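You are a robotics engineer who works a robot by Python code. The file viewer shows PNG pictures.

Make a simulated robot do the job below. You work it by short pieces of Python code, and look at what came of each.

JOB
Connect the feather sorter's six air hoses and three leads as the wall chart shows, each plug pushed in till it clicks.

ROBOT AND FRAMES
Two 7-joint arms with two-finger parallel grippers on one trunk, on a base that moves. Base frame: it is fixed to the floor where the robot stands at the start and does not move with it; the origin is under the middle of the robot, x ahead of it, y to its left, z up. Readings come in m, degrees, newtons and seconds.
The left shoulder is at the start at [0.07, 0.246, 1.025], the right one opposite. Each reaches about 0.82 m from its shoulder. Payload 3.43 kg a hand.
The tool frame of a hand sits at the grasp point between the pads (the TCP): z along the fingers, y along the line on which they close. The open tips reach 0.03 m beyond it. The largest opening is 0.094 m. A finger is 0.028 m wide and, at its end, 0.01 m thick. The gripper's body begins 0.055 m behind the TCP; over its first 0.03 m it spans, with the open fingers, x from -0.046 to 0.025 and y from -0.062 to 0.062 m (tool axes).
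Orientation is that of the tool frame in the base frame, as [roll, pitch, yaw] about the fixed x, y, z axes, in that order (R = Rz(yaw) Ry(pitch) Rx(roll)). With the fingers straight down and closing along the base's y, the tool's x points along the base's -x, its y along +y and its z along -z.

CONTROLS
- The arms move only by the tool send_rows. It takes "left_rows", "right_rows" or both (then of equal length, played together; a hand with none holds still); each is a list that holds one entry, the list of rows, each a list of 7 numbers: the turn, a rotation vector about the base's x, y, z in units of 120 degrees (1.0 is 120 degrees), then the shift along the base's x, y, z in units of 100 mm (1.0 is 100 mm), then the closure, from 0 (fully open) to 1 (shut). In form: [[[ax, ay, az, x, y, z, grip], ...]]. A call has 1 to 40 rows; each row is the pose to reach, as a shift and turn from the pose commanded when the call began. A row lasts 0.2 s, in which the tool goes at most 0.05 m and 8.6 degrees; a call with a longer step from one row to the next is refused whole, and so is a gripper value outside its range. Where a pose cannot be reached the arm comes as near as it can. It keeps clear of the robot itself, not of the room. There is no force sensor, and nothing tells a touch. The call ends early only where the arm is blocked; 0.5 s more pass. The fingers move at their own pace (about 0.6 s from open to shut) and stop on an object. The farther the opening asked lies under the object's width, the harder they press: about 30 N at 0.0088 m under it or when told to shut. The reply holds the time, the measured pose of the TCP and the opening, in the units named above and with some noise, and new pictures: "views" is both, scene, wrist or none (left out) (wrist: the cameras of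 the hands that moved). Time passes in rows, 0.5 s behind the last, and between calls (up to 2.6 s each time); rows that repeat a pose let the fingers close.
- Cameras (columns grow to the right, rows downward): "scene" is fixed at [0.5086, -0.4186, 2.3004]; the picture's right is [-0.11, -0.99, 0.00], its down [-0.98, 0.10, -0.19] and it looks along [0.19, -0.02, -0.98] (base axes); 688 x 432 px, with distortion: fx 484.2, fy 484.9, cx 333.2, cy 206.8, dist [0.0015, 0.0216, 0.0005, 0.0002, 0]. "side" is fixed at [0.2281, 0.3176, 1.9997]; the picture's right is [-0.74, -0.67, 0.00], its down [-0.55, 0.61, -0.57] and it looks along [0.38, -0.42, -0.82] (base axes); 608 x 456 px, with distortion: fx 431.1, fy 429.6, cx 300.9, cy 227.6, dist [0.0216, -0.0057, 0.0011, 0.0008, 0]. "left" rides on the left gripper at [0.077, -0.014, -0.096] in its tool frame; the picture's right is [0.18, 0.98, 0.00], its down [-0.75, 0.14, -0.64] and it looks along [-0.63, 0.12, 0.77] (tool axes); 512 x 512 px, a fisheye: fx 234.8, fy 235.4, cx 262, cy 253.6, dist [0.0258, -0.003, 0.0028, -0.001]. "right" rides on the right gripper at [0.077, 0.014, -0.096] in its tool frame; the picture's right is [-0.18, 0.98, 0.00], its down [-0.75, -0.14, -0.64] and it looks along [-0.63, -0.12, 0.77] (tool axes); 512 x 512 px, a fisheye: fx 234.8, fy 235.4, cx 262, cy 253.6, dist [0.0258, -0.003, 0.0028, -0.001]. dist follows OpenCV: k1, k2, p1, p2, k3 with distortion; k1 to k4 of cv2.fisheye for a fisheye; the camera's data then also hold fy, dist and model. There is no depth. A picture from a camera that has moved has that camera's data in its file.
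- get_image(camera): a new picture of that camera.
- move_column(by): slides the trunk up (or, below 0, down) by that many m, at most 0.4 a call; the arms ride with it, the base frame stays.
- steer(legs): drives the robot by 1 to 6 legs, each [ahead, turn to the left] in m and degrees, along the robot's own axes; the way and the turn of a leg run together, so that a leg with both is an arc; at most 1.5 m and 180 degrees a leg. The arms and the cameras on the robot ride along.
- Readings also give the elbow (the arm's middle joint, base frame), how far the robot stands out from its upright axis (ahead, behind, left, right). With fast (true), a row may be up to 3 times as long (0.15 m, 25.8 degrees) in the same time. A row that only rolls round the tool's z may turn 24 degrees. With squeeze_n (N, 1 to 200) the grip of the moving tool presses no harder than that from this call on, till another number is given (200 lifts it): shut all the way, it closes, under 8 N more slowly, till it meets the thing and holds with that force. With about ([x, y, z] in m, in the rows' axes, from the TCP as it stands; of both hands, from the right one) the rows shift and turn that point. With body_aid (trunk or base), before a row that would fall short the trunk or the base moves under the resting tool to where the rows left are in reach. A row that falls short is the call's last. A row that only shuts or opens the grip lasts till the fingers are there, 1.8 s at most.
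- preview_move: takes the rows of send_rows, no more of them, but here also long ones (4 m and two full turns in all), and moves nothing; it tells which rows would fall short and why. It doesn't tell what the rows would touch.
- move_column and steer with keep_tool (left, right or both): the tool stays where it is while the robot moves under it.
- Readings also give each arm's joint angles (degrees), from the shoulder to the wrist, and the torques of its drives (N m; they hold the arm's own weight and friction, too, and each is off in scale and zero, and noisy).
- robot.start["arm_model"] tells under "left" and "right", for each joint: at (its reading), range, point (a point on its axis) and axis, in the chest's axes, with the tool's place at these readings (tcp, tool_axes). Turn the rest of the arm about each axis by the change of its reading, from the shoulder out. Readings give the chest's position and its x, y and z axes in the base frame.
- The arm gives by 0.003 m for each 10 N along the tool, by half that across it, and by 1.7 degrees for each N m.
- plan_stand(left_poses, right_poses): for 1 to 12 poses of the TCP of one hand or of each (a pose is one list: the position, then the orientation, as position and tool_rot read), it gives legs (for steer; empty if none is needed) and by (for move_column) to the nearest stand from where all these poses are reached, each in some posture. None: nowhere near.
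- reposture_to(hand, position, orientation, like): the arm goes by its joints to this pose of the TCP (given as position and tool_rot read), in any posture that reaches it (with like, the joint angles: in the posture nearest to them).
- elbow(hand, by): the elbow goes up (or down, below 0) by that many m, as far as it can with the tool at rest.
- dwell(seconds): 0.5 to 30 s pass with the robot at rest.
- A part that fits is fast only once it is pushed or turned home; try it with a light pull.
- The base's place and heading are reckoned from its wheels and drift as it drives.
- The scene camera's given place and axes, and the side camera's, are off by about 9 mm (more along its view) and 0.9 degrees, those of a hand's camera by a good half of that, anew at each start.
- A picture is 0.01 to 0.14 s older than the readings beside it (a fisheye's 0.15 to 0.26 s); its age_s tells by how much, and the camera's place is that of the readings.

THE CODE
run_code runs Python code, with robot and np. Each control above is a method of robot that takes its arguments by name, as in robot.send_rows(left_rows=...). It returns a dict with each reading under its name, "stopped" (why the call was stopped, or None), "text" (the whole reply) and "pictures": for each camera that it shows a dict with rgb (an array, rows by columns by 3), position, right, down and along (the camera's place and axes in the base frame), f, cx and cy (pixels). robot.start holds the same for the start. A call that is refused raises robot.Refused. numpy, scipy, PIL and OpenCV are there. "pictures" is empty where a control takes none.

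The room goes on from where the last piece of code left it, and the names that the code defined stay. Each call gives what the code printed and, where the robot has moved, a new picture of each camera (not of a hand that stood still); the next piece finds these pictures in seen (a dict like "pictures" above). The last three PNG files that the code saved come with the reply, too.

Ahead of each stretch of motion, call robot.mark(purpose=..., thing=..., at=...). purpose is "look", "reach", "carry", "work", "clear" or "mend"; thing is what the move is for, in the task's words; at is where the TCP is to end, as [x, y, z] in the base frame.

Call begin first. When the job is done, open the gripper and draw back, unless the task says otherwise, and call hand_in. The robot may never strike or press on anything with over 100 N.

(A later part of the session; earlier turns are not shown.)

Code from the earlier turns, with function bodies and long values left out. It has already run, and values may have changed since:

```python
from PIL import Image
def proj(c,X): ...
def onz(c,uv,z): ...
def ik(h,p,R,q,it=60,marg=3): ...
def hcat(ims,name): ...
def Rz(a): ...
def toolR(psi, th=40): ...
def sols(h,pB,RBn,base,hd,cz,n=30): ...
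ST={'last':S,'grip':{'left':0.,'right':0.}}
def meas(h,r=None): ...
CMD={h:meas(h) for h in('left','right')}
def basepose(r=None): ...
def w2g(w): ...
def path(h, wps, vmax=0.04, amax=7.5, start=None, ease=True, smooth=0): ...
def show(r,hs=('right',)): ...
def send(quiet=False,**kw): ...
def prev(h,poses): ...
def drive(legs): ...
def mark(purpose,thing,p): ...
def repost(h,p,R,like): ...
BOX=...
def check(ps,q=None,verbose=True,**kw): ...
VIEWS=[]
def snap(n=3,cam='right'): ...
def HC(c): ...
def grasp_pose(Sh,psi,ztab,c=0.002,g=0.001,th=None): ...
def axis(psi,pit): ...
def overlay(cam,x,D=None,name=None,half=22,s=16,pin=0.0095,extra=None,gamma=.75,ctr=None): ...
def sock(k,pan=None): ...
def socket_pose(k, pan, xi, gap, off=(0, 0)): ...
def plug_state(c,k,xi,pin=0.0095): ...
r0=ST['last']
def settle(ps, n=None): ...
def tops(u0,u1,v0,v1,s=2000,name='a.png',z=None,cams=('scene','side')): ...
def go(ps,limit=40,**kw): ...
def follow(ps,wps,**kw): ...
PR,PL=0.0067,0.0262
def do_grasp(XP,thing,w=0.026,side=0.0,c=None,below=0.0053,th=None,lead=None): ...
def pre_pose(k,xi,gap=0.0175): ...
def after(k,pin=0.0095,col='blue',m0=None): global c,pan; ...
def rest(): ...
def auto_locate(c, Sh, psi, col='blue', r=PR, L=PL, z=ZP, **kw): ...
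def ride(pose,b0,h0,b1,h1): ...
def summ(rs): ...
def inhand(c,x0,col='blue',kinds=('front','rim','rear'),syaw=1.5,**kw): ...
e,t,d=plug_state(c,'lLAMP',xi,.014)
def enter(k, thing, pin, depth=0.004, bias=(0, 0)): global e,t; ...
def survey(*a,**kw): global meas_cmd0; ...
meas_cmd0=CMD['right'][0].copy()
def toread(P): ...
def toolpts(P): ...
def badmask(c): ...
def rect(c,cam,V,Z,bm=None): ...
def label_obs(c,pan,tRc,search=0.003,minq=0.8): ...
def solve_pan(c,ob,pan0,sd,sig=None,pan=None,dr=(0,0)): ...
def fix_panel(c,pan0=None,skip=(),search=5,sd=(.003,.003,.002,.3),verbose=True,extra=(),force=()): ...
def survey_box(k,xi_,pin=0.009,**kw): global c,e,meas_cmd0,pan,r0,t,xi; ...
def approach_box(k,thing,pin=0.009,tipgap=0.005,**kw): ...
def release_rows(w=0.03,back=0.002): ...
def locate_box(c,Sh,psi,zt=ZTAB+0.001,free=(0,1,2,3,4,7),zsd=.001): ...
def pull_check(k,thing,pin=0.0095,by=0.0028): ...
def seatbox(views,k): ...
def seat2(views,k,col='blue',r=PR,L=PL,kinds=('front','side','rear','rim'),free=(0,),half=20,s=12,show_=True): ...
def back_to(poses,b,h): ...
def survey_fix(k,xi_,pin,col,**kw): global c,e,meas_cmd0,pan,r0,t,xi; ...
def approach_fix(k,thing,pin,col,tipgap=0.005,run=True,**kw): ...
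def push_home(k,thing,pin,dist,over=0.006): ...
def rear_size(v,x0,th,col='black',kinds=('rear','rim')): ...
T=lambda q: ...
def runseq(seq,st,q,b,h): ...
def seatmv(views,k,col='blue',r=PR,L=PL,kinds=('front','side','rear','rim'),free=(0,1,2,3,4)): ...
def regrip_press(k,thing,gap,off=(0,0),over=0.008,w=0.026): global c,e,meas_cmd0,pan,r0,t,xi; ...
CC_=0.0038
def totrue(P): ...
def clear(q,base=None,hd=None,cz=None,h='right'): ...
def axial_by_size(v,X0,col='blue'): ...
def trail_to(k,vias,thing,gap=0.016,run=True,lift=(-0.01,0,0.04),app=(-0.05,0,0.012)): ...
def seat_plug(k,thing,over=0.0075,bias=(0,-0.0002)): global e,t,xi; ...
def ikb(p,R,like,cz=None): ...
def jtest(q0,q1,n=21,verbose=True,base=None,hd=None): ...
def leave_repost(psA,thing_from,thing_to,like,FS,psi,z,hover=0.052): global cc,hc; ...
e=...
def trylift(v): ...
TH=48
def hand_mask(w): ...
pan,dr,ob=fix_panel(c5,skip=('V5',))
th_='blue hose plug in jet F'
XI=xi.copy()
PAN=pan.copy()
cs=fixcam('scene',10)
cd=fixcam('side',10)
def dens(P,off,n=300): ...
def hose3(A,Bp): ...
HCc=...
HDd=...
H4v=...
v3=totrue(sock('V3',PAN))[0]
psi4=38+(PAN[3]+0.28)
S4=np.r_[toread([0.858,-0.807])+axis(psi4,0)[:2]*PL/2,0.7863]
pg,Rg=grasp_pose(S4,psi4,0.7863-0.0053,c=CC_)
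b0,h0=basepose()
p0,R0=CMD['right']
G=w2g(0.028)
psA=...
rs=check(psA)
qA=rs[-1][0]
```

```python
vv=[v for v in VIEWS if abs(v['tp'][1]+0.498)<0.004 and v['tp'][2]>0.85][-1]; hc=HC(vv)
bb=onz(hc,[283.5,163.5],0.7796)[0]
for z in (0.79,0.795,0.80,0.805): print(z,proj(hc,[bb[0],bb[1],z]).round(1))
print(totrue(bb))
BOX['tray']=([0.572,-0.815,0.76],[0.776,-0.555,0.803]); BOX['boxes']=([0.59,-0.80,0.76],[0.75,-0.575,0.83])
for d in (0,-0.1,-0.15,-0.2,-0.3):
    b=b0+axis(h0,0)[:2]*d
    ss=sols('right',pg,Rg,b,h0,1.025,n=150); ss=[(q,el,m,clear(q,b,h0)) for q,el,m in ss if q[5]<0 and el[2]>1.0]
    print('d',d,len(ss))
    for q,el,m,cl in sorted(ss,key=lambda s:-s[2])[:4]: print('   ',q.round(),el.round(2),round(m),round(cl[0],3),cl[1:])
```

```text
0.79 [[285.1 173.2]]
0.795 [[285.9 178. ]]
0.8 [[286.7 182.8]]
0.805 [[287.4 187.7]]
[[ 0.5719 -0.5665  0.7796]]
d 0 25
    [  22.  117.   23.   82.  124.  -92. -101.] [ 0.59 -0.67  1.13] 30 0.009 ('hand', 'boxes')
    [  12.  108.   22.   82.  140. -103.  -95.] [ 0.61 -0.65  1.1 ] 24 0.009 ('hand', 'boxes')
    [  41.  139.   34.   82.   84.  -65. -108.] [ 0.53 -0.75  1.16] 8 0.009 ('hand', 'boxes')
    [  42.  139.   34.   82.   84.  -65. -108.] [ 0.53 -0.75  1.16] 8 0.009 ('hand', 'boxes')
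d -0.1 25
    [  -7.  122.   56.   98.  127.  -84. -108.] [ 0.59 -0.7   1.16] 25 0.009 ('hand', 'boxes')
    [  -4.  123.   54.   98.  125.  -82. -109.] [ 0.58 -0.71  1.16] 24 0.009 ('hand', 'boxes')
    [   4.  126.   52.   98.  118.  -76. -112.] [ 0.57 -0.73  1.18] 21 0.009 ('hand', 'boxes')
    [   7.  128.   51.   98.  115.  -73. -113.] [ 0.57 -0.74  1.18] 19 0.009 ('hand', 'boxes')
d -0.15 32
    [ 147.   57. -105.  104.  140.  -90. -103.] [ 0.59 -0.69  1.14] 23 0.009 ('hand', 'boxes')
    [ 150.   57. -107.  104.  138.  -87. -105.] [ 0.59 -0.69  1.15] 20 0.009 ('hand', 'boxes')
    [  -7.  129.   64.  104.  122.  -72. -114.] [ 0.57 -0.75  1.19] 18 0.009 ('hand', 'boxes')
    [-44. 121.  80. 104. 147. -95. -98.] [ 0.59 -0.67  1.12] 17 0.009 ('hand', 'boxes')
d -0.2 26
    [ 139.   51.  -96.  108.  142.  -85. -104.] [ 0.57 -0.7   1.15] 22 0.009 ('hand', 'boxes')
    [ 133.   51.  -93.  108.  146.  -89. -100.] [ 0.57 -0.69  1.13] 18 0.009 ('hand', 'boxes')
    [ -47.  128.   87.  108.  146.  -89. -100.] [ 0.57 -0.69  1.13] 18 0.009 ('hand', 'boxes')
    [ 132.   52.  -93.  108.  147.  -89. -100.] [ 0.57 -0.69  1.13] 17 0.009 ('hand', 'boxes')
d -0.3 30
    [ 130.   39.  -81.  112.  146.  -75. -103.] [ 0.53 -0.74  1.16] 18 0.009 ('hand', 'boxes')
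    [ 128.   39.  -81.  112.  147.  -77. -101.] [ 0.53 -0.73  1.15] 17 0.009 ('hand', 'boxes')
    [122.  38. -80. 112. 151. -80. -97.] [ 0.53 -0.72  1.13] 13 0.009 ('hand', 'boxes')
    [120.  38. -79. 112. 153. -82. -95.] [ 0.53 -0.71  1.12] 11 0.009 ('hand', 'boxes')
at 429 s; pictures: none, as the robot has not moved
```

```python
vs=sock('V3',PAN)[1]
for like in ([155,75,-128,82,140,-100,-100],[145,80,-122,82,145,-105,-100],[160,75,-135,82,135,-100,-103]):
    qh,ok=ikb(pg+[0,0,0.05],Rg,like); print(qh.round(),ok)
    if not ok: continue
    jtest(qA,qh)
    hang=np.array([0.62,b0[1]+0.24,1.42])
    st=(pg+[0,0,0.05],Rg); q=qh
    for nm,w in {'down':[(pg,Rg,G)],'lift':[(pg+[0,0,0.05],Rg,1,0.025),(np.array([0.79,-0.84,1.1]),toolR(36,55),1),(np.array([0.75,-0.80,1.36]),toolR(30,65),1),(np.array([0.70,-0.62,1.42]),toolR(40,65),1),(hang,toolR(60,62),1)]}.items():
        pp=path('right',w,start=st,smooth=1.2); print(nm,end=' '); rs=check(pp,q); summ(rs); q=rs[-1][0]; st=pp[-1][:2]
    print([int(x_[1]) for x_ in rs])
```

```text
[ 161.   79. -144.   84.  161. -122.  -77.] False
[ 161.   79. -144.   84.  161. -122.  -77.] False
[ 167.   73. -144.   86.  151. -113.  -85.] False
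at 429 s; pictures: none, as the robot has not moved
```

```python
for d in (-0.2,-0.28):
    b1=b0+axis(h0,0)[:2]*d
    def ikat(p,R,like,b,h):
        q_,ok=ik('right',(p-np.r_[b,1.025])@Rz(h),Rz(h).T@R,np.radians(like)); return np.degrees(q_),ok
    qh,ok=ikat(pg+[0,0,0.048],Rg,[148,48,-100,108,135,-80,-108],b1,h0); print('d',d,qh.round(),ok)
    jtest(qA,qh,base=b1,hd=h0)
    hang=np.array([0.62,b1[1]+0.26,1.42])
    st=(pg+[0,0,0.05],Rg); q=qh
    for nm,w in {'down':[(pg,Rg,G)],'lift':[(pg+[0,0,0.05],Rg,1,0.025),(np.array([0.79,-0.845,1.1]),toolR(36,55),1),(np.array([0.76,-0.82,1.36]),toolR(40,65),1),(hang,toolR(60,62),1)]}.items():
        pp=path('right',w,start=st,smooth=1.2); print(nm,end=' '); rs=check(pp,q,base=b1,hd=h0); summ(rs); q=rs[-1][0]; st=pp[-1][:2]
    b2=b1+axis(h0,0)[:2]*((vs-0.46-b1[1])/np.sin(np.radians(h0))); st=ride(st,b1,h0,b2,h0); print('   b2',b2.round(3),st[0].round(3))
    pt,Rt_=pre_pose('V3',XI,0.03)
    pp=path('right',[(np.array([0.63,vs-0.25,1.285]),toolR(55,52),1),(np.array([0.675,vs-0.06,1.09]),toolR(25,48),1),(pt+[-0.05,-0.015,0.02],Rt_,1),(pt,Rt_,1,0.025),(pt+[0.03,0,0],Rt_,1)],start=st,smooth=1.5)
    rs=check(pp,q,base=b2,hd=h0); summ(rs); print('   elbow min',min(x_[2][2] for x_ in rs).round(3))
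```

```text
d -0.2 [ 149.   44. -103.  110.  132.  -81. -102.] True
  dev 0.034 sink 0.0 clear 0.043 ('hand', 'boxes') max [ 0.82 -0.5   1.03]
down sim ok True end q [ 149.   50.  -99.  108.  136.  -79. -108.] el [ 0.57 -0.72  1.17] clear 0.009 ('hand', 'boxes')
    min [ 149.   47. -101.  108.  134.  -80. -108.] max [ 149.   50.  -99.  109.  136.  -79. -105.]
lift sim ok True end q [ 158.  -15. -110.   75.  114. -113.  -14.] el [ 0.28 -0.68  1.29] clear 0.016 ('hand', 'boxes')
    min [ 149.  -15. -129.   75.  110. -113. -107.] max [ 166.   49. -100.  113.  135.  -80.  -14.]
   b2 [ 0.094 -0.467] [ 0.642 -0.207  1.42 ]
sim ok True end q [  65.   10. -116.   63.  124.  -70.   48.] el [ 0.44 -0.16  0.92] clear 0.046 ('hand', 'sorter')
    min [  63.  -20. -131.   63.  112. -121.  -25.] max [ 156.   10. -111.  117.  137.  -70.   48.]
   elbow min 0.907
d -0.28 [ 144.   36.  -92.  113.  133.  -70. -103.] True
  dev 0.043 sink 0.0 clear 0.044 ('hand', 'boxes') max [ 0.82 -0.58  1.03]
down sim ok True end q [ 143.   42.  -87.  112.  138.  -69. -110.] el [ 0.54 -0.76  1.18] clear 0.009 ('hand', 'boxes')
    min [ 143.   39.  -89.  112.  136.  -70. -110.] max [ 144.   42.  -87.  113.  138.  -69. -107.]
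lift sim ok True end q [ 162.  -15. -103.   74.  105. -107.  -16.] el [ 0.27 -0.78  1.3 ] clear 0.015 ('hand', 'boxes')
    min [ 143.  -15. -118.   74.  102. -107. -109.] max [162.  40. -88. 117. 137. -69. -16.]
   b2 [ 0.094 -0.467] [ 0.646 -0.207  1.42 ]
sim ok True end q [  65.   10. -116.   63.  124.  -70.   48.] el [ 0.44 -0.16  0.92] clear 0.046 ('hand', 'sorter')
    min [  63.  -20. -131.   63.  104. -121.  -25.] max [ 161.   10. -104.  117.  137.  -70.   48.]
   elbow min 0.907
at 429 s; pictures: none, as the robot has not moved
```

```python
d=-0.22
if prev('right',psA):
    mark('clear',th_,psA[-1][0]); r=go(psA,quiet=True)
    if not r['stopped']:
        th_='blue hose for valve 3'
        mark('reach',th_,pg); r=drive([[d,0]])
        qh,ok=ikb(pg+[0,0,0.05],Rg,[148,44,-100,110,133,-79,-103]); print(qh.round(),ok); dev,cl=jtest(ST['last']['right_joint angles'],qh)
        if ok and cl[0]>0.03 and not r['stopped']:
            repost('right',pg+[0,0,0.05],Rg,qh); rest(); cc=snap(8)
            hc=HC(cc); fr_,rr_=proj(hc,[S4,S4-axis(psi4,0)*PL]); print(fr_,rr_)
            XP=auto_locate(cc,S4,psi4,z=0.7863,zsd=2e-4); print(XP)
```

```text
preview 8 every row is in reach
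t 433.4 stopped None base [ 0.0738 -0.8594] 86.99 cz 1.0239 out [0.43, 0.272, 0.314, 0.689]
right p [ 0.7495 -0.5208  1.0307] err [0. 0. 0.] [0. 0. 0.] w 0.0278 q [145.8, -9.5, -62.1, 104.2, 20.0, -33.2, 42.8] el [ 0.31 -0.63  1.25] tq [11.81, -4.39, -4.74, -6.93, -0.13, 0.62, -0.07]
[ 148.   42. -102.  111.  132.  -80. -102.] True
  dev 0.037 sink 0.0 clear 0.044 ('hand', 'boxes') max [ 0.82 -0.52  1.03]
t 436.4 stopped None base [ 0.0739 -0.8593] 86.99 cz 1.024 out [0.417, 0.272, 0.314, 0.784]
right p [ 0.8182 -0.8441  0.8627] err [-0.4 -0.   0.2] [-0.11 -0.08  0.13] w 0.0278 q [150.5, 41.6, -101.9, 110.7, 129.9, -77.1, -103.2] el [ 0.54 -0.72  1.2 ] tq [0.57, -11.58, -5.23, -4.58, 0.65, -0.01, -0.05]
[256.7144 148.3534] [251.0932 131.3131]
plug [ 0.8454 -0.8226  0.7863 36.1622  0.3663  0.0067  0.0262] rms 0.18 | free size [36.31    1.5946  0.0068  0.0253]
[ 0.8454 -0.8226  0.7863 36.1622  0.3663  0.0067  0.0262]
at 437 s; pictures: scene, right, left, side, a.png
```

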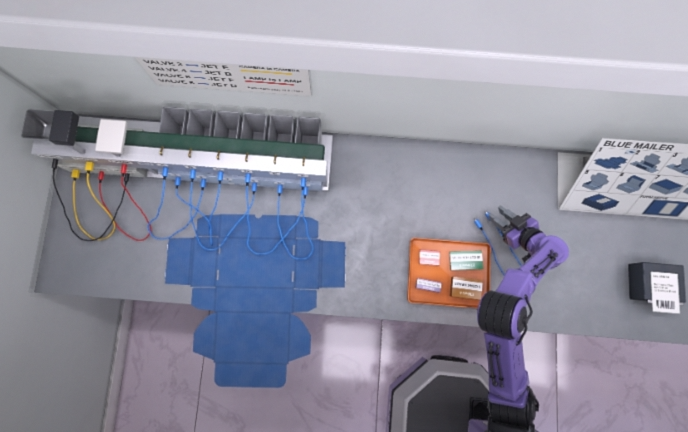

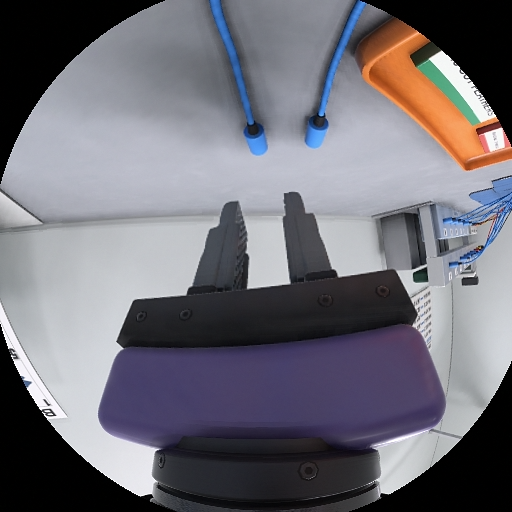

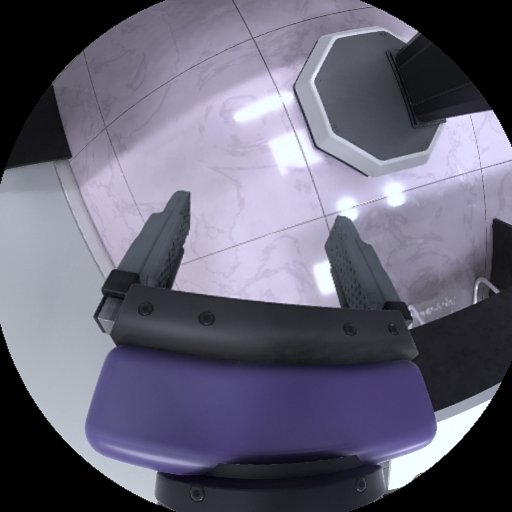

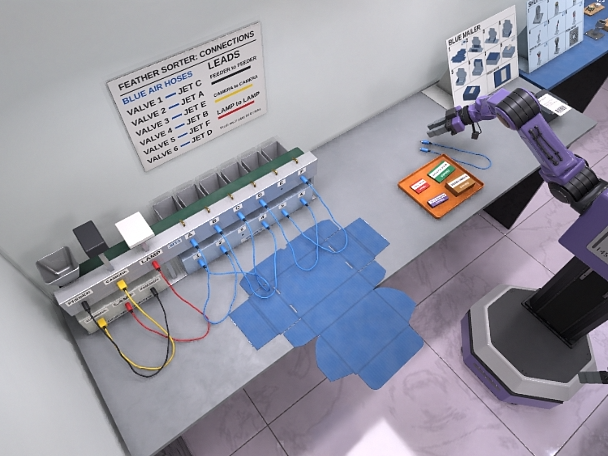

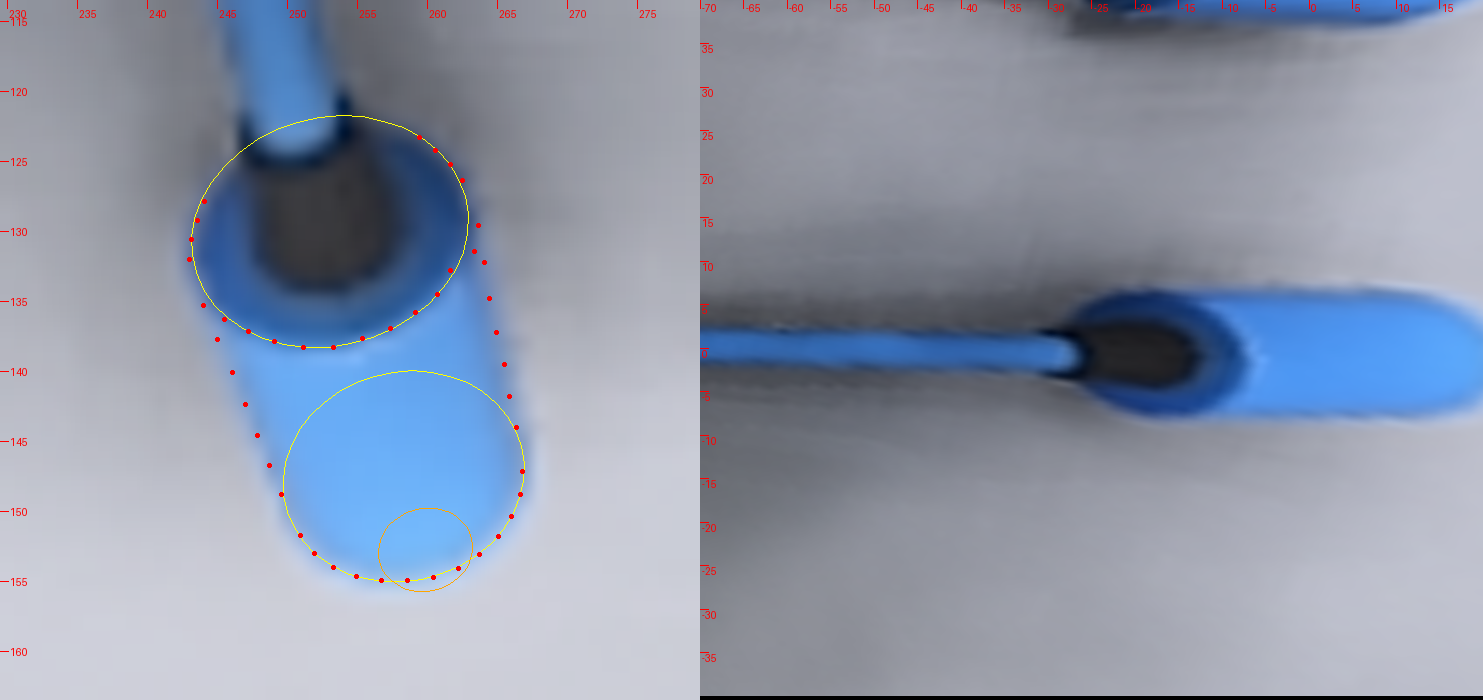

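```python
X0,c=do_grasp(XP,th_,w=0.026,c=0.0042); xi,tc,D=inhand(c,X0); overlay(tc,xi,D[0],'a.png',half=25,s=12); axial_by_size(c,xi)
XI=xi.copy(); XI[1]=-0.0002; XI[3]=-0.2
b1,h1=basepose(); p0,R0=CMD['right']; hang=np.array([0.62,b1[1]+0.26,1.42])
L1=trylift([([0.79,-0.865,1.1],36,55),([0.77,-0.865,1.34],38,65),([0.735,-0.80,1.42],45,65),(hang,60,62)]); print(len(L1),prev('right',L1))
```

```text
sim ok True end q [ 151.   48.  -98.  110.  135.  -75. -111.] el [ 0.56 -0.74  1.18] clear 0.007 ('hand', 'boxes')
t 438.5 stopped None base [ 0.0739 -0.8593] 86.99 cz 1.024 out [0.417, 0.272, 0.314, 0.778]
right p [ 0.8164 -0.8428  0.8101] err [-0.3  1.  -0.9] [-0.17  0.    0.06] w 0.0127 q [151.2, 48.1, -97.9, 109.4, 134.4, -74.9, -110.9] el [ 0.56 -0.74  1.18] tq [1.09, -11.19, -4.9, -4.27, 0.48, -0.17, 0.0]
expected in hand [ 35.3  -0.9 -23.8]
in hand [ 35.27  -1.36 -25.15] yaw -2.11 pitch -1.14 r 6.89 rms 0.37
rear r [6.97]
sim ok True end q [ 154.  -13. -116.   75.  121. -118.  -12.] el [ 0.29 -0.69  1.29] clear 0.014 ('hand', 'boxes')
    min [ 151.  -13. -132.   65.  108. -118. -109.] max [167.  47. -99. 114. 134. -76. -12.]
preview 24 every row is in reach
24 True
at 439 s; pictures: scene, right, side, a.png
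```

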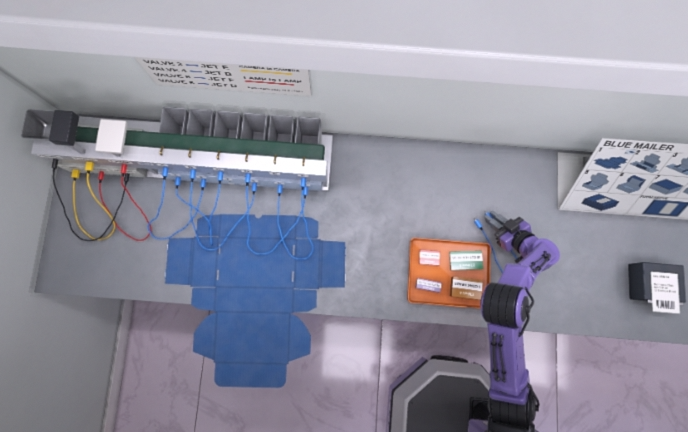

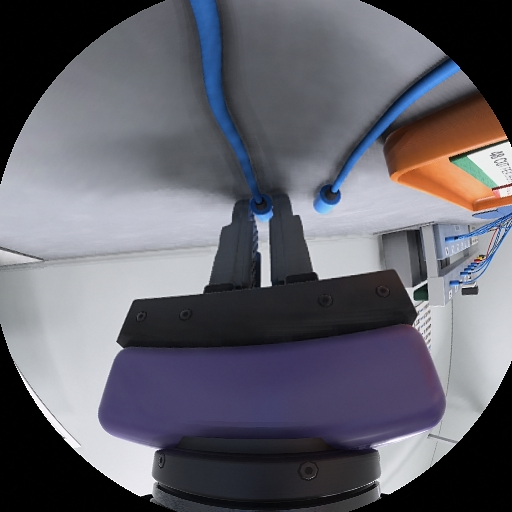

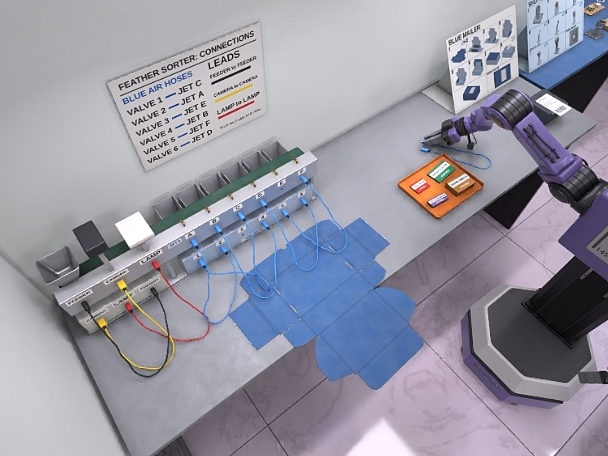

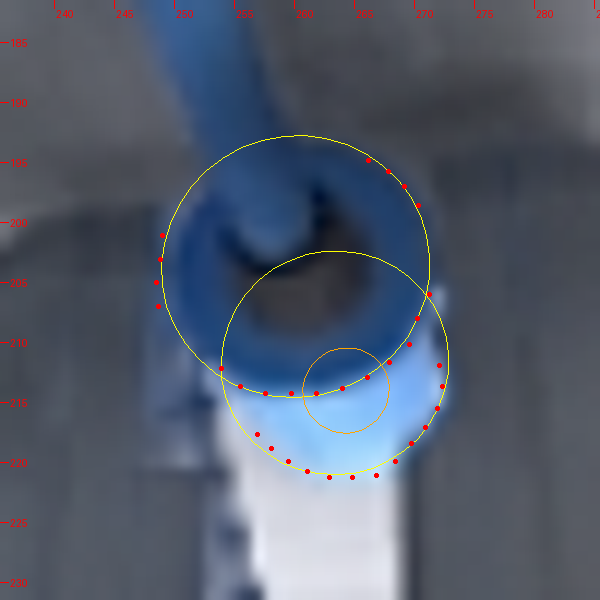

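```python
mark('carry',th_,pre_pose('V3',XI,0)[0]); r=go(L1,quiet=True)
if not r['stopped']:
    print(r['right_grip_width']); d=(vs-0.47-b1[1])/np.sin(np.radians(h1)); print(d); r=drive([[round(d,3),0]])
    c=snap(3); xf,tc,D=inhand(c,XI); axial_by_size(c,xf); overlay(tc,xf,D[0],'a.png',half=25,s=12)
```

```text
0.0127
0.38267272434802463
t 447.2 stopped None base [ 0.0952 -0.4753] 86.49 cz 1.0238 out [0.417, 0.272, 0.314, 0.561]
right p [ 0.6445 -0.2198  1.4188] err [0. 0. 0.] [0. 0. 0.] w 0.0122 q [157.3, -14.6, -110.8, 74.8, 114.8, -113.8, -13.9] el [ 0.31 -0.31  1.29] tq [5.86, -2.92, -2.35, -6.0, 0.75, 0.83, -0.04]
in hand [ 35.27  -1.48 -25.03] yaw -3.08 pitch -1.6 r 6.67 rms 0.32
rear r [6.68]
at 449 s; pictures: scene, right, left, side, a.png
```

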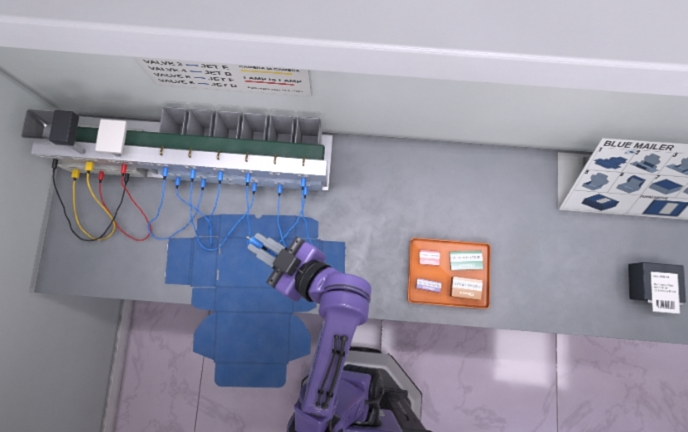

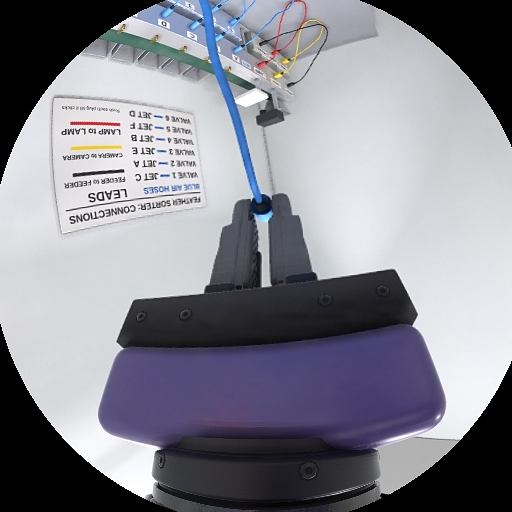

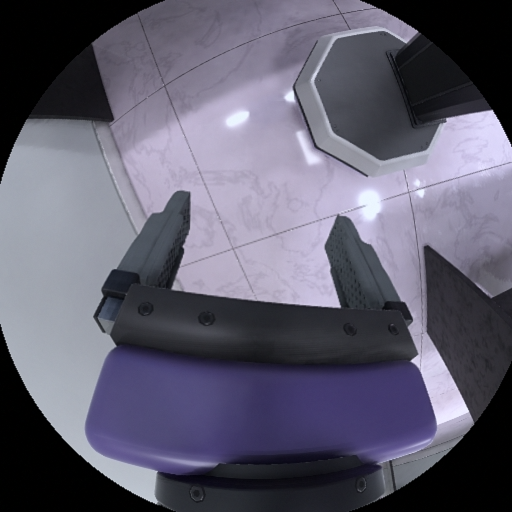

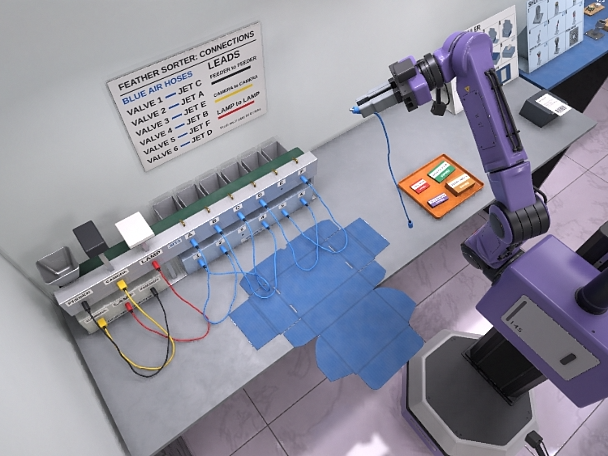

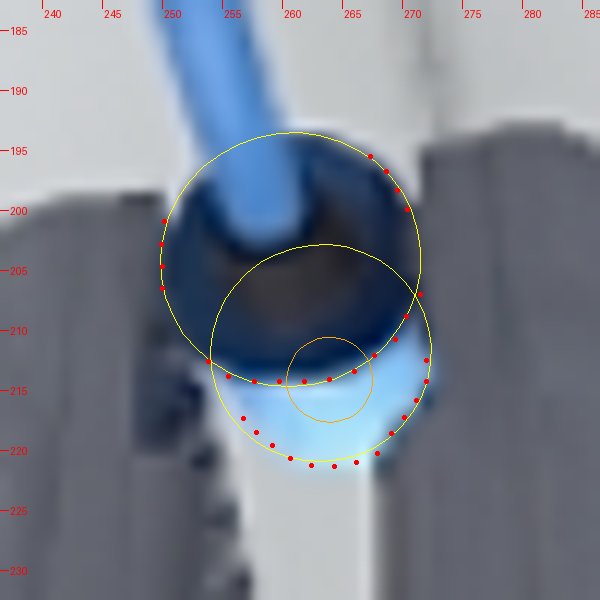

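```python
ims=[]
for i in range(24):
    im=robot.get_image(camera='side')['pictures']['side']['rgb']
    if i%4==0 or i>20: ims.append(Image.fromarray(im[90:260,330:440]).resize((220,340)))
hcat(ims,'a.png')
XI=xf.copy(); XI[1]=-0.0002; XI[3]=-0.2; XI[4]=-1.0
pt,Rt_=pre_pose('V3',XI,0.034); pt=pt+[0,-0.010,0.003]
wps=[(np.array([0.635,vs-0.25,1.285]),toolR(55,52),1),(np.array([0.675,vs-0.07,1.09]),toolR(25,48),1),(pt+[-0.075,-0.004,0.04],Rt_,1),(pt+[-0.03,0,0.008],Rt_,1,0.025),(pt,Rt_,1,0.015)]
psV=path('right',wps,smooth=1.5,amax=7.5); full=follow(psV,[(pt+[0.04,0.01,-0.003],Rt_,1)]); rs=check(full); summ(rs); print(min(x_[2][2] for x_ in rs),prev('right',full))
```

```text
sim ok True end q [  65.   11. -118.   60.  124.  -70.   51.] el [ 0.44 -0.17  0.92] clear 0.042 ('hand', 'sorter')
    min [  62.  -20. -131.   60.  113. -121.  -24.] max [ 156.   11. -112.  117.  137.  -70.   51.]
preview 23 every row is in reach
0.902021379368742 True
at 468 s; pictures: scene, side, a.png
```

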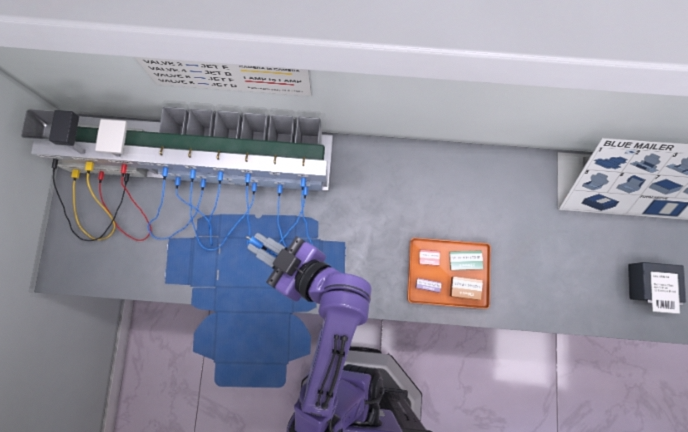

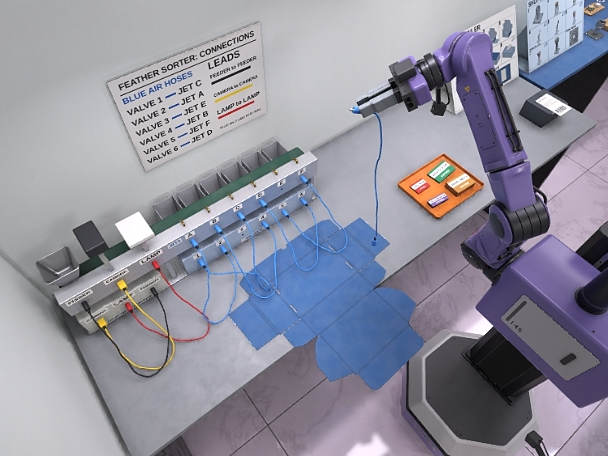

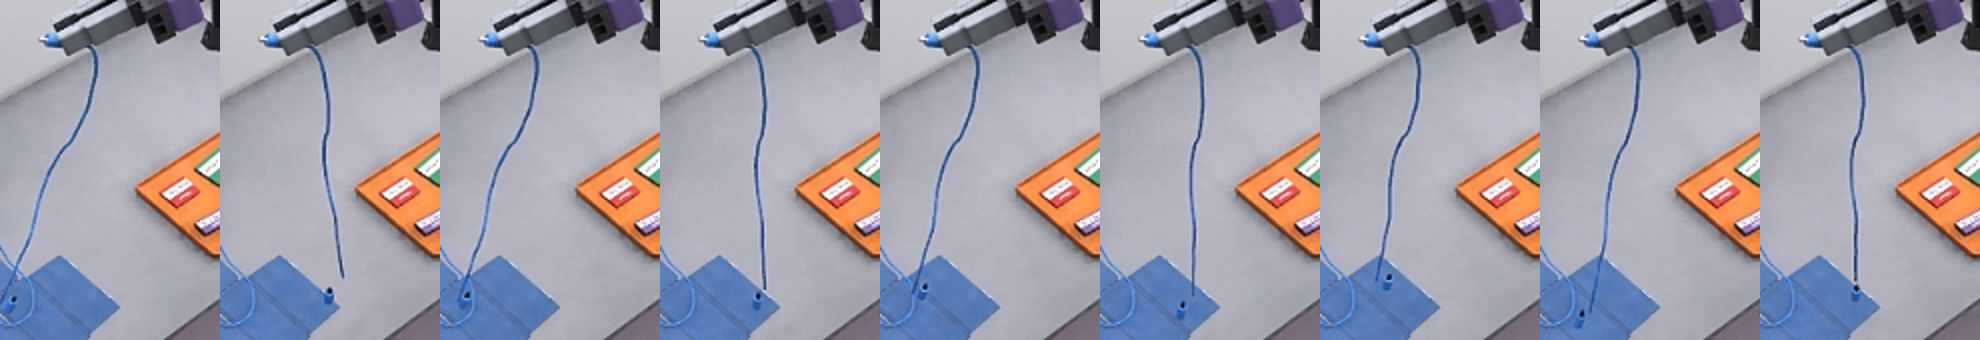

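```python
mark('carry',th_,pre_pose('V3',XI,0)[0]); r=go(psV,quiet=True)
if not r['stopped']:
    rest(); show(ST['last']); survey('V3',XI,search=13,sd=(.008,.008,.002,.6)); c3=c
```

```text
t 474.3 stopped None base [ 0.0952 -0.4753] 86.49 cz 1.0239 out [0.562, 0.272, 0.314, 0.74]
right p [ 0.8345 -0.014   0.856 ] err [ 1.1  0.8 -1.1] [-0.06  0.1  -0.21] w 0.0126 q [67.3, 0.4, -112.0, 72.8, 117.2, -67.9, 45.2] el [ 0.39 -0.15  0.92] tq [17.35, 3.13, -7.78, 4.39, -0.22, 0.58, -0.04]
pan [ 0.9138  0.1526  0.8291 -2.1126] dr [ 0.03 -0.03] 6 rms 0.02 ['tV1', 'tA', 'tV4', 'tV5', 'tV6', 'tF']
in hand [ 35.27  -1.46 -25.  ] yaw -3.11 pitch -1.21 r 6.65 rms 0.32
V3 shoulder [-37.42 -10.7    2.44] tip [-27.93 -11.18   2.39] yaw/pitch [-2.88 -0.29]
at 474 s; pictures: scene, right, side, a.png
```

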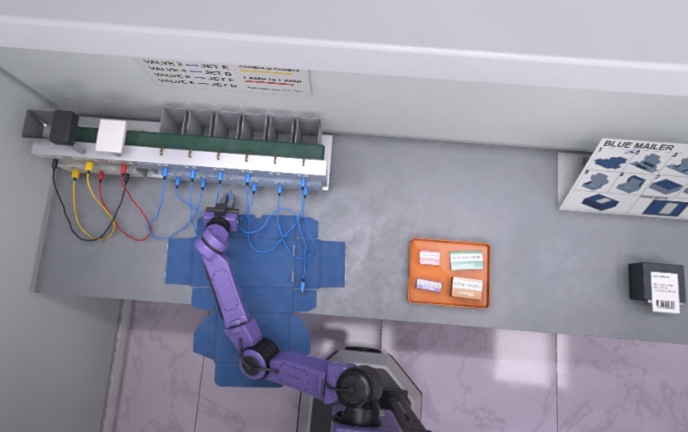

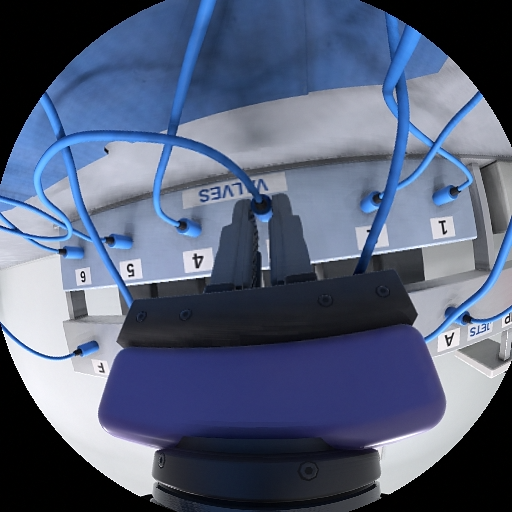

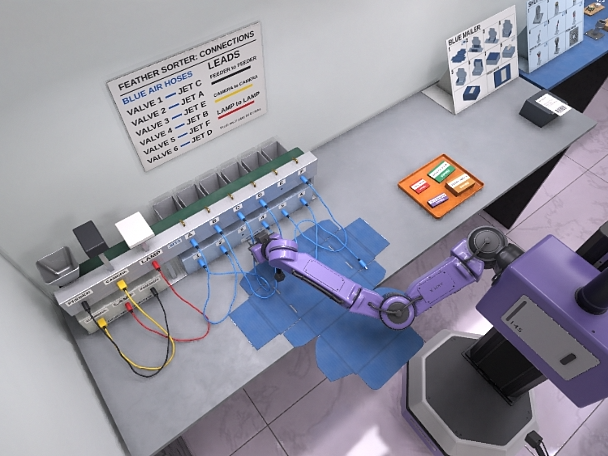

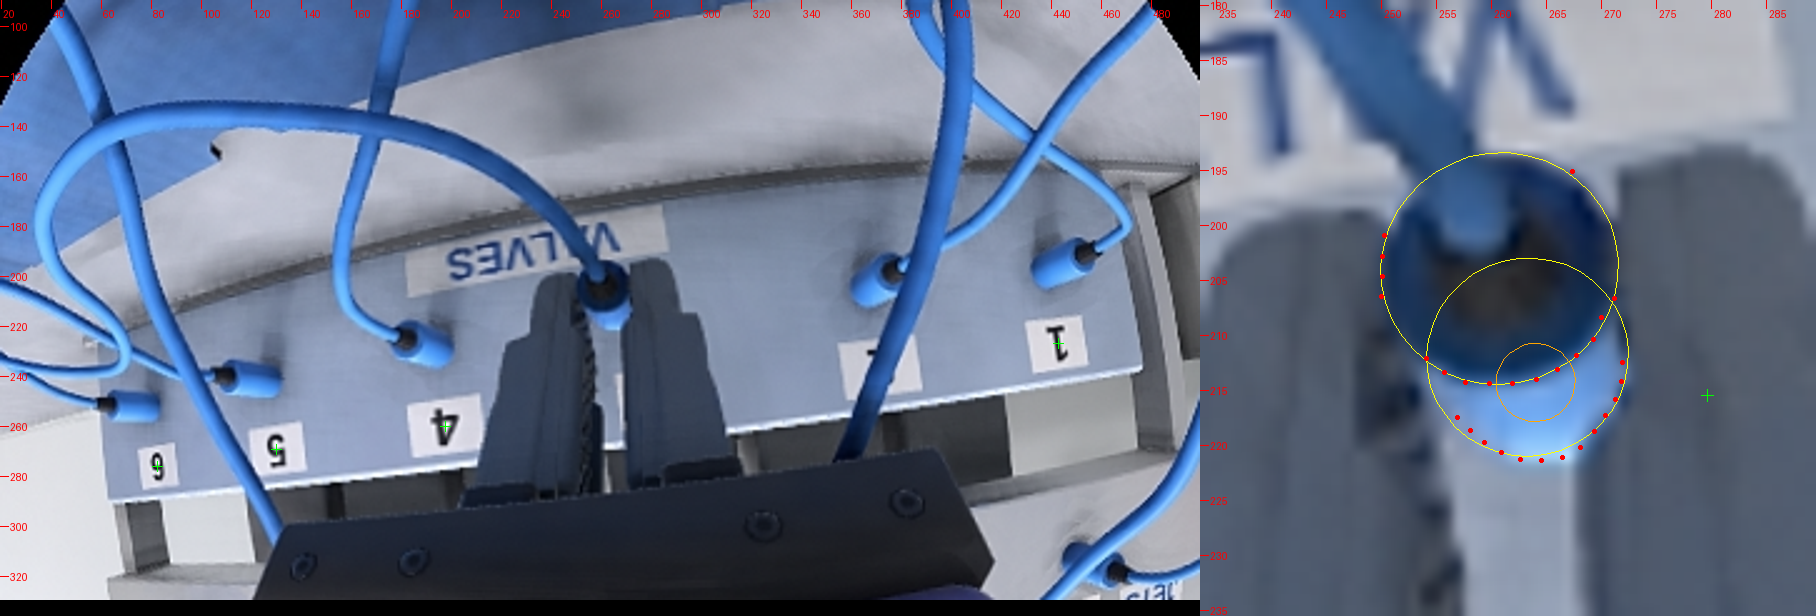

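```python
PAN=pan.copy()
for k in ('V1','V2','V4','V5','V6','F','A'): seat2([c3],k,kinds=('front',))
def debias(x):
    y=x.copy(); y[1]+=0.0006; y[3]+=1.7; return y
XI=debias(xi); print(XI)
pt,Rt_=socket_pose('V3',pan,XI,0.016); pc=pt+(CMD['right'][0]-c['tp']); Rc=Rt_@c['tRc'].T@CMD['right'][1]
ps=path('right',[(pc,Rc,1,0.009)],ease=False); check(ps); mark('carry',th_,pre_pose('V3',XI,0)[0]); send(right=ps); rest(); survey('V3',xi); c3b=c
plug_state(c,'V3',debias(xi))
```

```text
V1 ('front',) [0.13 0.   0.  ] [0. 0.] [ 6.7 26.2] rms 0.23
V2 ('front',) [0.83 0.   0.  ] [0. 0.] [ 6.7 26.2] rms 0.3
V4 ('front',) [-0.15  0.    0.  ] [0. 0.] [ 6.7 26.2] rms 0.22
V5 ('front',) [-0.5  0.   0. ] [0. 0.] [ 6.7 26.2] rms 0.18
V6 ('front',) [-0.51  0.    0.  ] [0. 0.] [ 6.7 26.2] rms 0.11
F ('front',) [-0.36  0.    0.  ] [0. 0.] [ 6.7 26.2] rms 0.13
A ('front',) [-0.12  0.    0.  ] [0. 0.] [ 6.7 26.2] rms 0.17
[ 0.0353 -0.0009 -0.025  -1.4095 -1.2098  0.0066  0.0262]
sim ok True end q [  68.    5. -112.   66.  118.  -66.   45.] el [ 0.42 -0.16  0.93] clear 0.062 ('hand', 'bench')
t 475.4 stopped None base [ 0.0952 -0.4753] 86.49 cz 1.0239 out [0.568, 0.272, 0.314, 0.761]
right p [ 0.8561 -0.0071  0.8544] err [ 1.1 -0.9 -0.1] [-0.19  0.09 -0.04] w 0.0126 q [68.4, 4.8, -111.5, 66.5, 116.6, -65.7, 45.0] el [ 0.42 -0.15  0.93] tq [16.95, 3.62, -7.2, 4.31, -0.24, 0.63, 0.03]
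pan [ 0.9143  0.152   0.8292 -2.1039] dr [ 0.04 -0.04] 5 rms 0.05 ['tV1', 'tV4', 'tV5', 'tV6', 'tF']
in hand [ 35.27  -1.41 -25.07] yaw -3.06 pitch -1.23 r 6.7 rms 0.32
V3 shoulder [-16.36  -1.24   1.02] tip [-6.87 -1.49  1.03] yaw/pitch [-1.49  0.02]
V3 shoulder [-16.38  -0.64   1.02] tip [-6.88 -0.61  1.03] yaw/pitch [0.21 0.02]
at 476 s; pictures: scene, right, side, a.png
```

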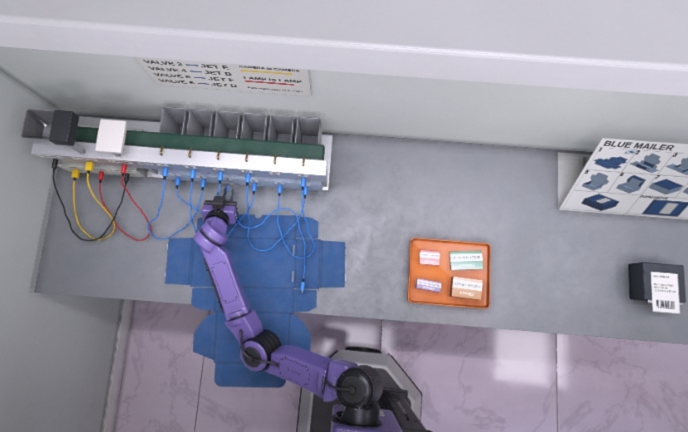

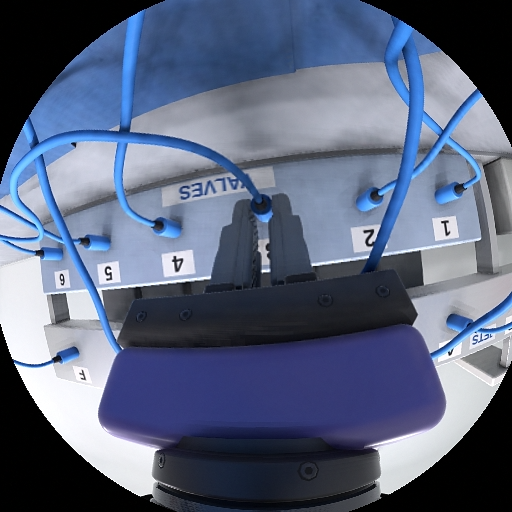

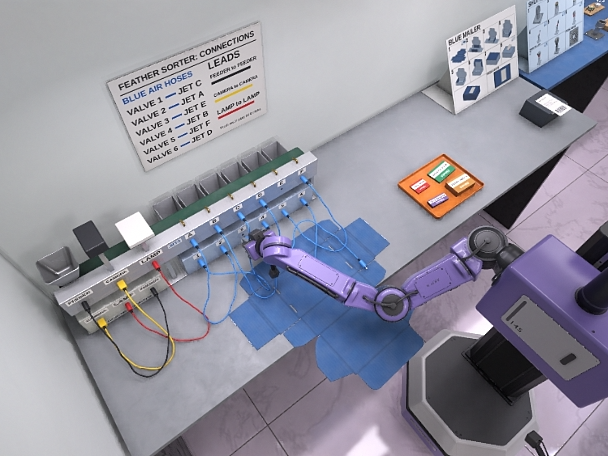

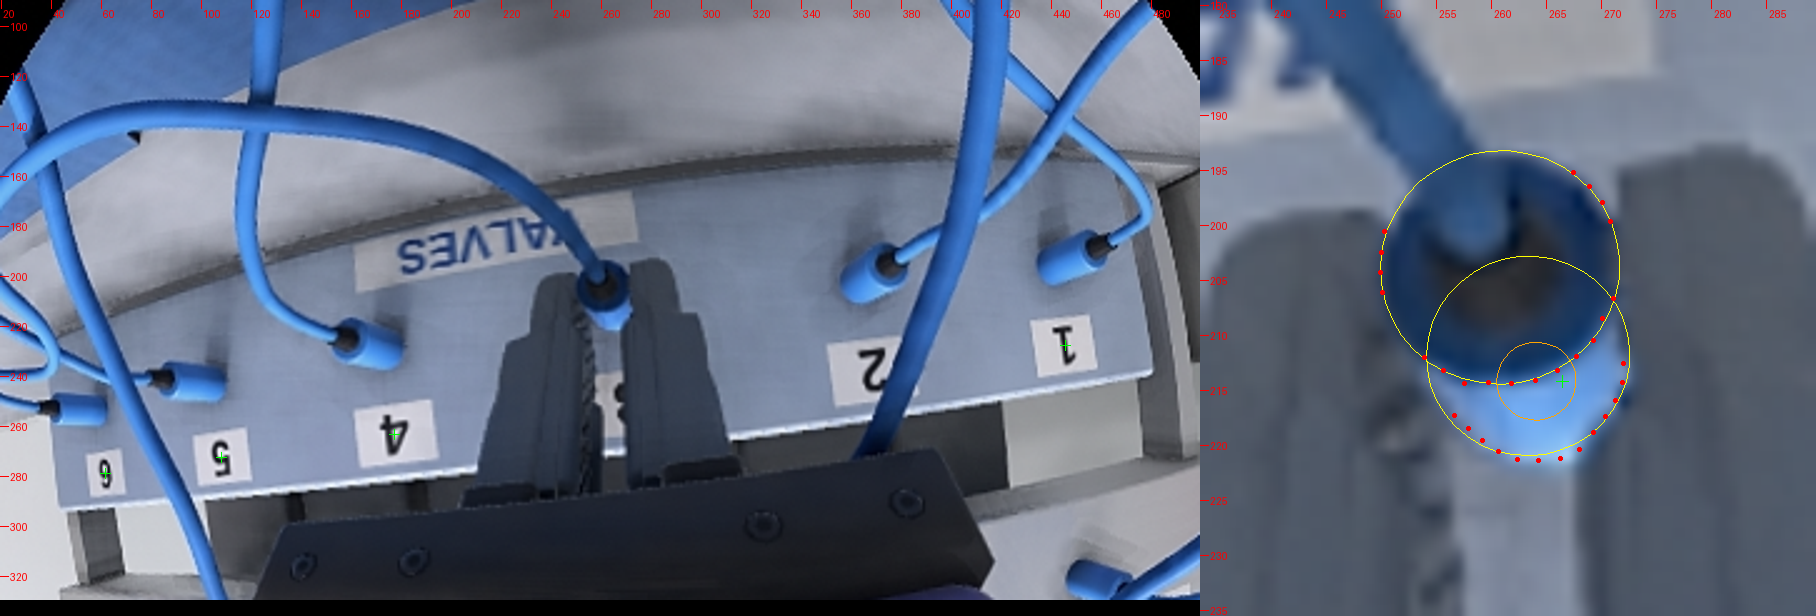

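```python
def seat_plug2(k,thing,over=0.009,bias=(0,-0.0002)):
    global xi,e,t
    xi=debias(xi); e,t,d=plug_state(c,k,xi)
    ok=enter(k,thing,0.0095,depth=0.004,bias=bias)
    if not ok:
        rest(); after(k); print('NOT IN'); return False
    e2=push_home(k,thing,0.0095,0.0055,over=over)
    xf,tc,D=inhand(c,xi); overlay(tc,xi,None,'a.png',half=25,s=12); axial_by_size(c,xf)
    corner=0.014*np.cos(np.radians(TH))+0.03*np.sin(np.radians(TH)); print('finger gap',round((xi[0]-e2[0]-corner)*1e3,2))
    return e2
th_='blue hose plug in valve 3'
e2=seat_plug2('V3',th_)
```

```text
V3 shoulder [-16.38  -0.64   1.02] tip [-6.88 -0.61  1.03] yaw/pitch [0.21 0.02]
t 477.1 stopped None base [ 0.0952 -0.4754] 86.39 cz 1.0239 out [0.57, 0.272, 0.314, 0.771]
right p [ 0.8652 -0.0064  0.8528] err [-0.7 -0.4 -0.5] [-0.32  0.09 -0.1 ] w 0.0125 q [69.0, 7.0, -111.2, 63.3, 115.7, -65.2, 46.1] el [ 0.42 -0.16  0.93] tq [18.46, 4.67, -7.62, 4.34, -0.16, 1.17, -0.02]
  asked 10.9 went 9.0 F [4.3 2.6 0.3]
t 478.4 stopped None base [ 0.0952 -0.4754] 86.49 cz 1.0234 out [0.57, 0.272, 0.316, 0.779]
right p [ 0.8751 -0.0065  0.8534] err [-5.3  0.   0.1] [-0.52  0.79 -0.32] w 0.0121 q [69.3, 9.8, -111.8, 59.9, 116.6, -66.2, 47.1] el [ 0.44 -0.16  0.94] tq [19.24, 9.21, -9.36, 6.25, -0.5, 2.86, -0.03]
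  F [15.3  3.7  2.6] cmd-read along 6.4
V3 shoulder [ 1.25 -0.48 -0.51] tip [10.75 -0.49 -0.62] yaw/pitch [-0.08 -0.68]
in hand [ 35.27  -1.52 -25.02] yaw -3.21 pitch -1.19 r 6.72 rms 0.31
rear r [6.75]
finger gap 2.36
at 479 s; pictures: scene, right, side, a.png
```

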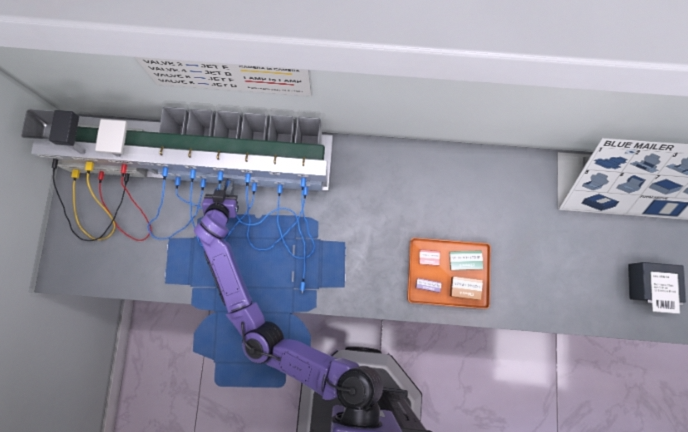

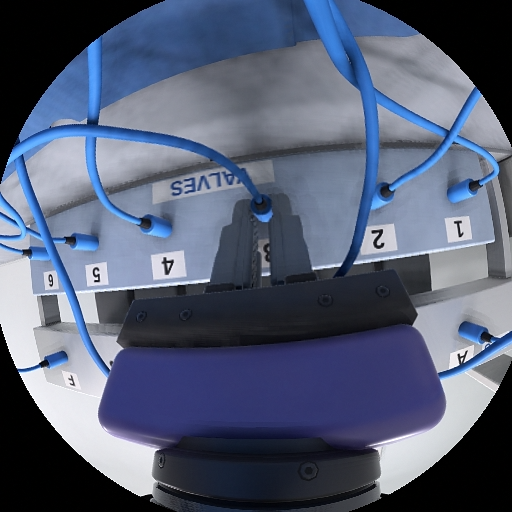

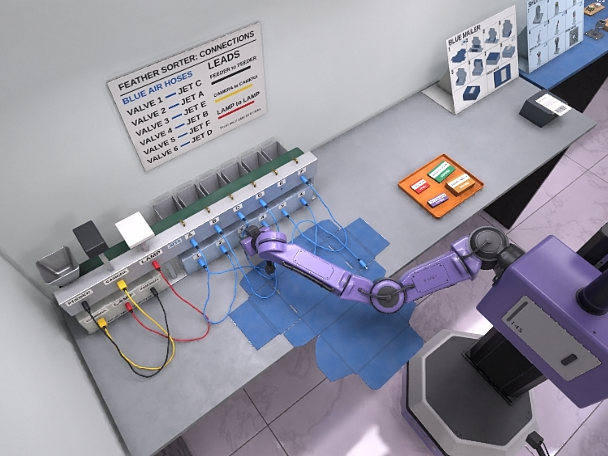

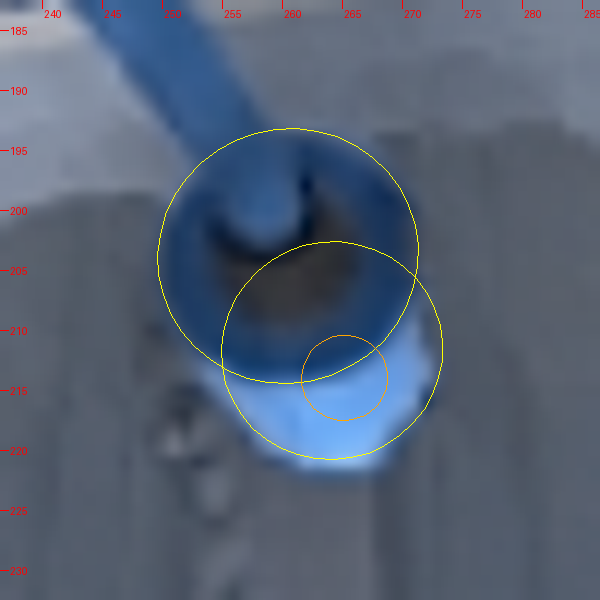

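```python
slack=(CMD['right'][0]-meas('right')[0])[0]-(meas_cmd0-meas('right',r0)[0])[0]
p0,R0=CMD['right']; n_=Rz(pan[3])[:,0]
ps=settle(path('right',[(p0+n_*0.0018,R0,1,0.002),(p0+n_*0.0018,R0,1),(p0-n_*(slack+0.0030),R0,1,0.0035)],ease=False))
ps=[ps[0],ps[0]]+ps[1:]
mark('work','press home and lightly pull '+th_,ps[-1][0]); send(right=ps); e3=after('V3'); c3c=c
for k in ('V1','V2','V4','V5','V6','F','A'): seat2([c3c],k,kinds=('front',))
tops(0.48,0.92,-0.40,0.12,s=1700,name='a.png')
```

```text
t 480.5 stopped None base [ 0.0952 -0.4753] 86.39 cz 1.0234 out [0.57, 0.272, 0.313, 0.778]
right p [ 0.8748 -0.0068  0.8529] err [ 3.7 -0.6 -0.4] [-0.2  -0.11 -0.24] w 0.0121 q [68.8, 8.5, -111.8, 61.7, 116.4, -65.0, 46.5] el [ 0.44 -0.16  0.93] tq [16.31, 2.14, -6.89, 3.96, -0.03, 0.26, -0.06]
  F [-3.9 -0.7 -1.6] cmd-read along -2.5
V3 shoulder [ 1.3  -0.59 -0.46] tip [10.8  -0.57 -0.44] yaw/pitch [0.11 0.1 ]
V1 ('front',) [0.3 0.  0. ] [0. 0.] [ 6.7 26.2] rms 0.18
V2 ('front',) [0.67 0.   0.  ] [0. 0.] [ 6.7 26.2] rms 0.23
V4 ('front',) [0.03 0.   0.  ] [0. 0.] [ 6.7 26.2] rms 0.16
V5 ('front',) [-0.28  0.    0.  ] [0. 0.] [ 6.7 26.2] rms 0.14
V6 ('front',) [2.15 0.   0.  ] [0. 0.] [ 6.7 26.2] rms 0.38
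F ('front',) [-0.48  0.    0.  ] [0. 0.] [ 6.7 26.2] rms 0.13
A ('front',) [-0.2  0.   0. ] [0. 0.] [ 6.7 26.2] rms 0.14
at 481 s; pictures: scene, side, a.png
```

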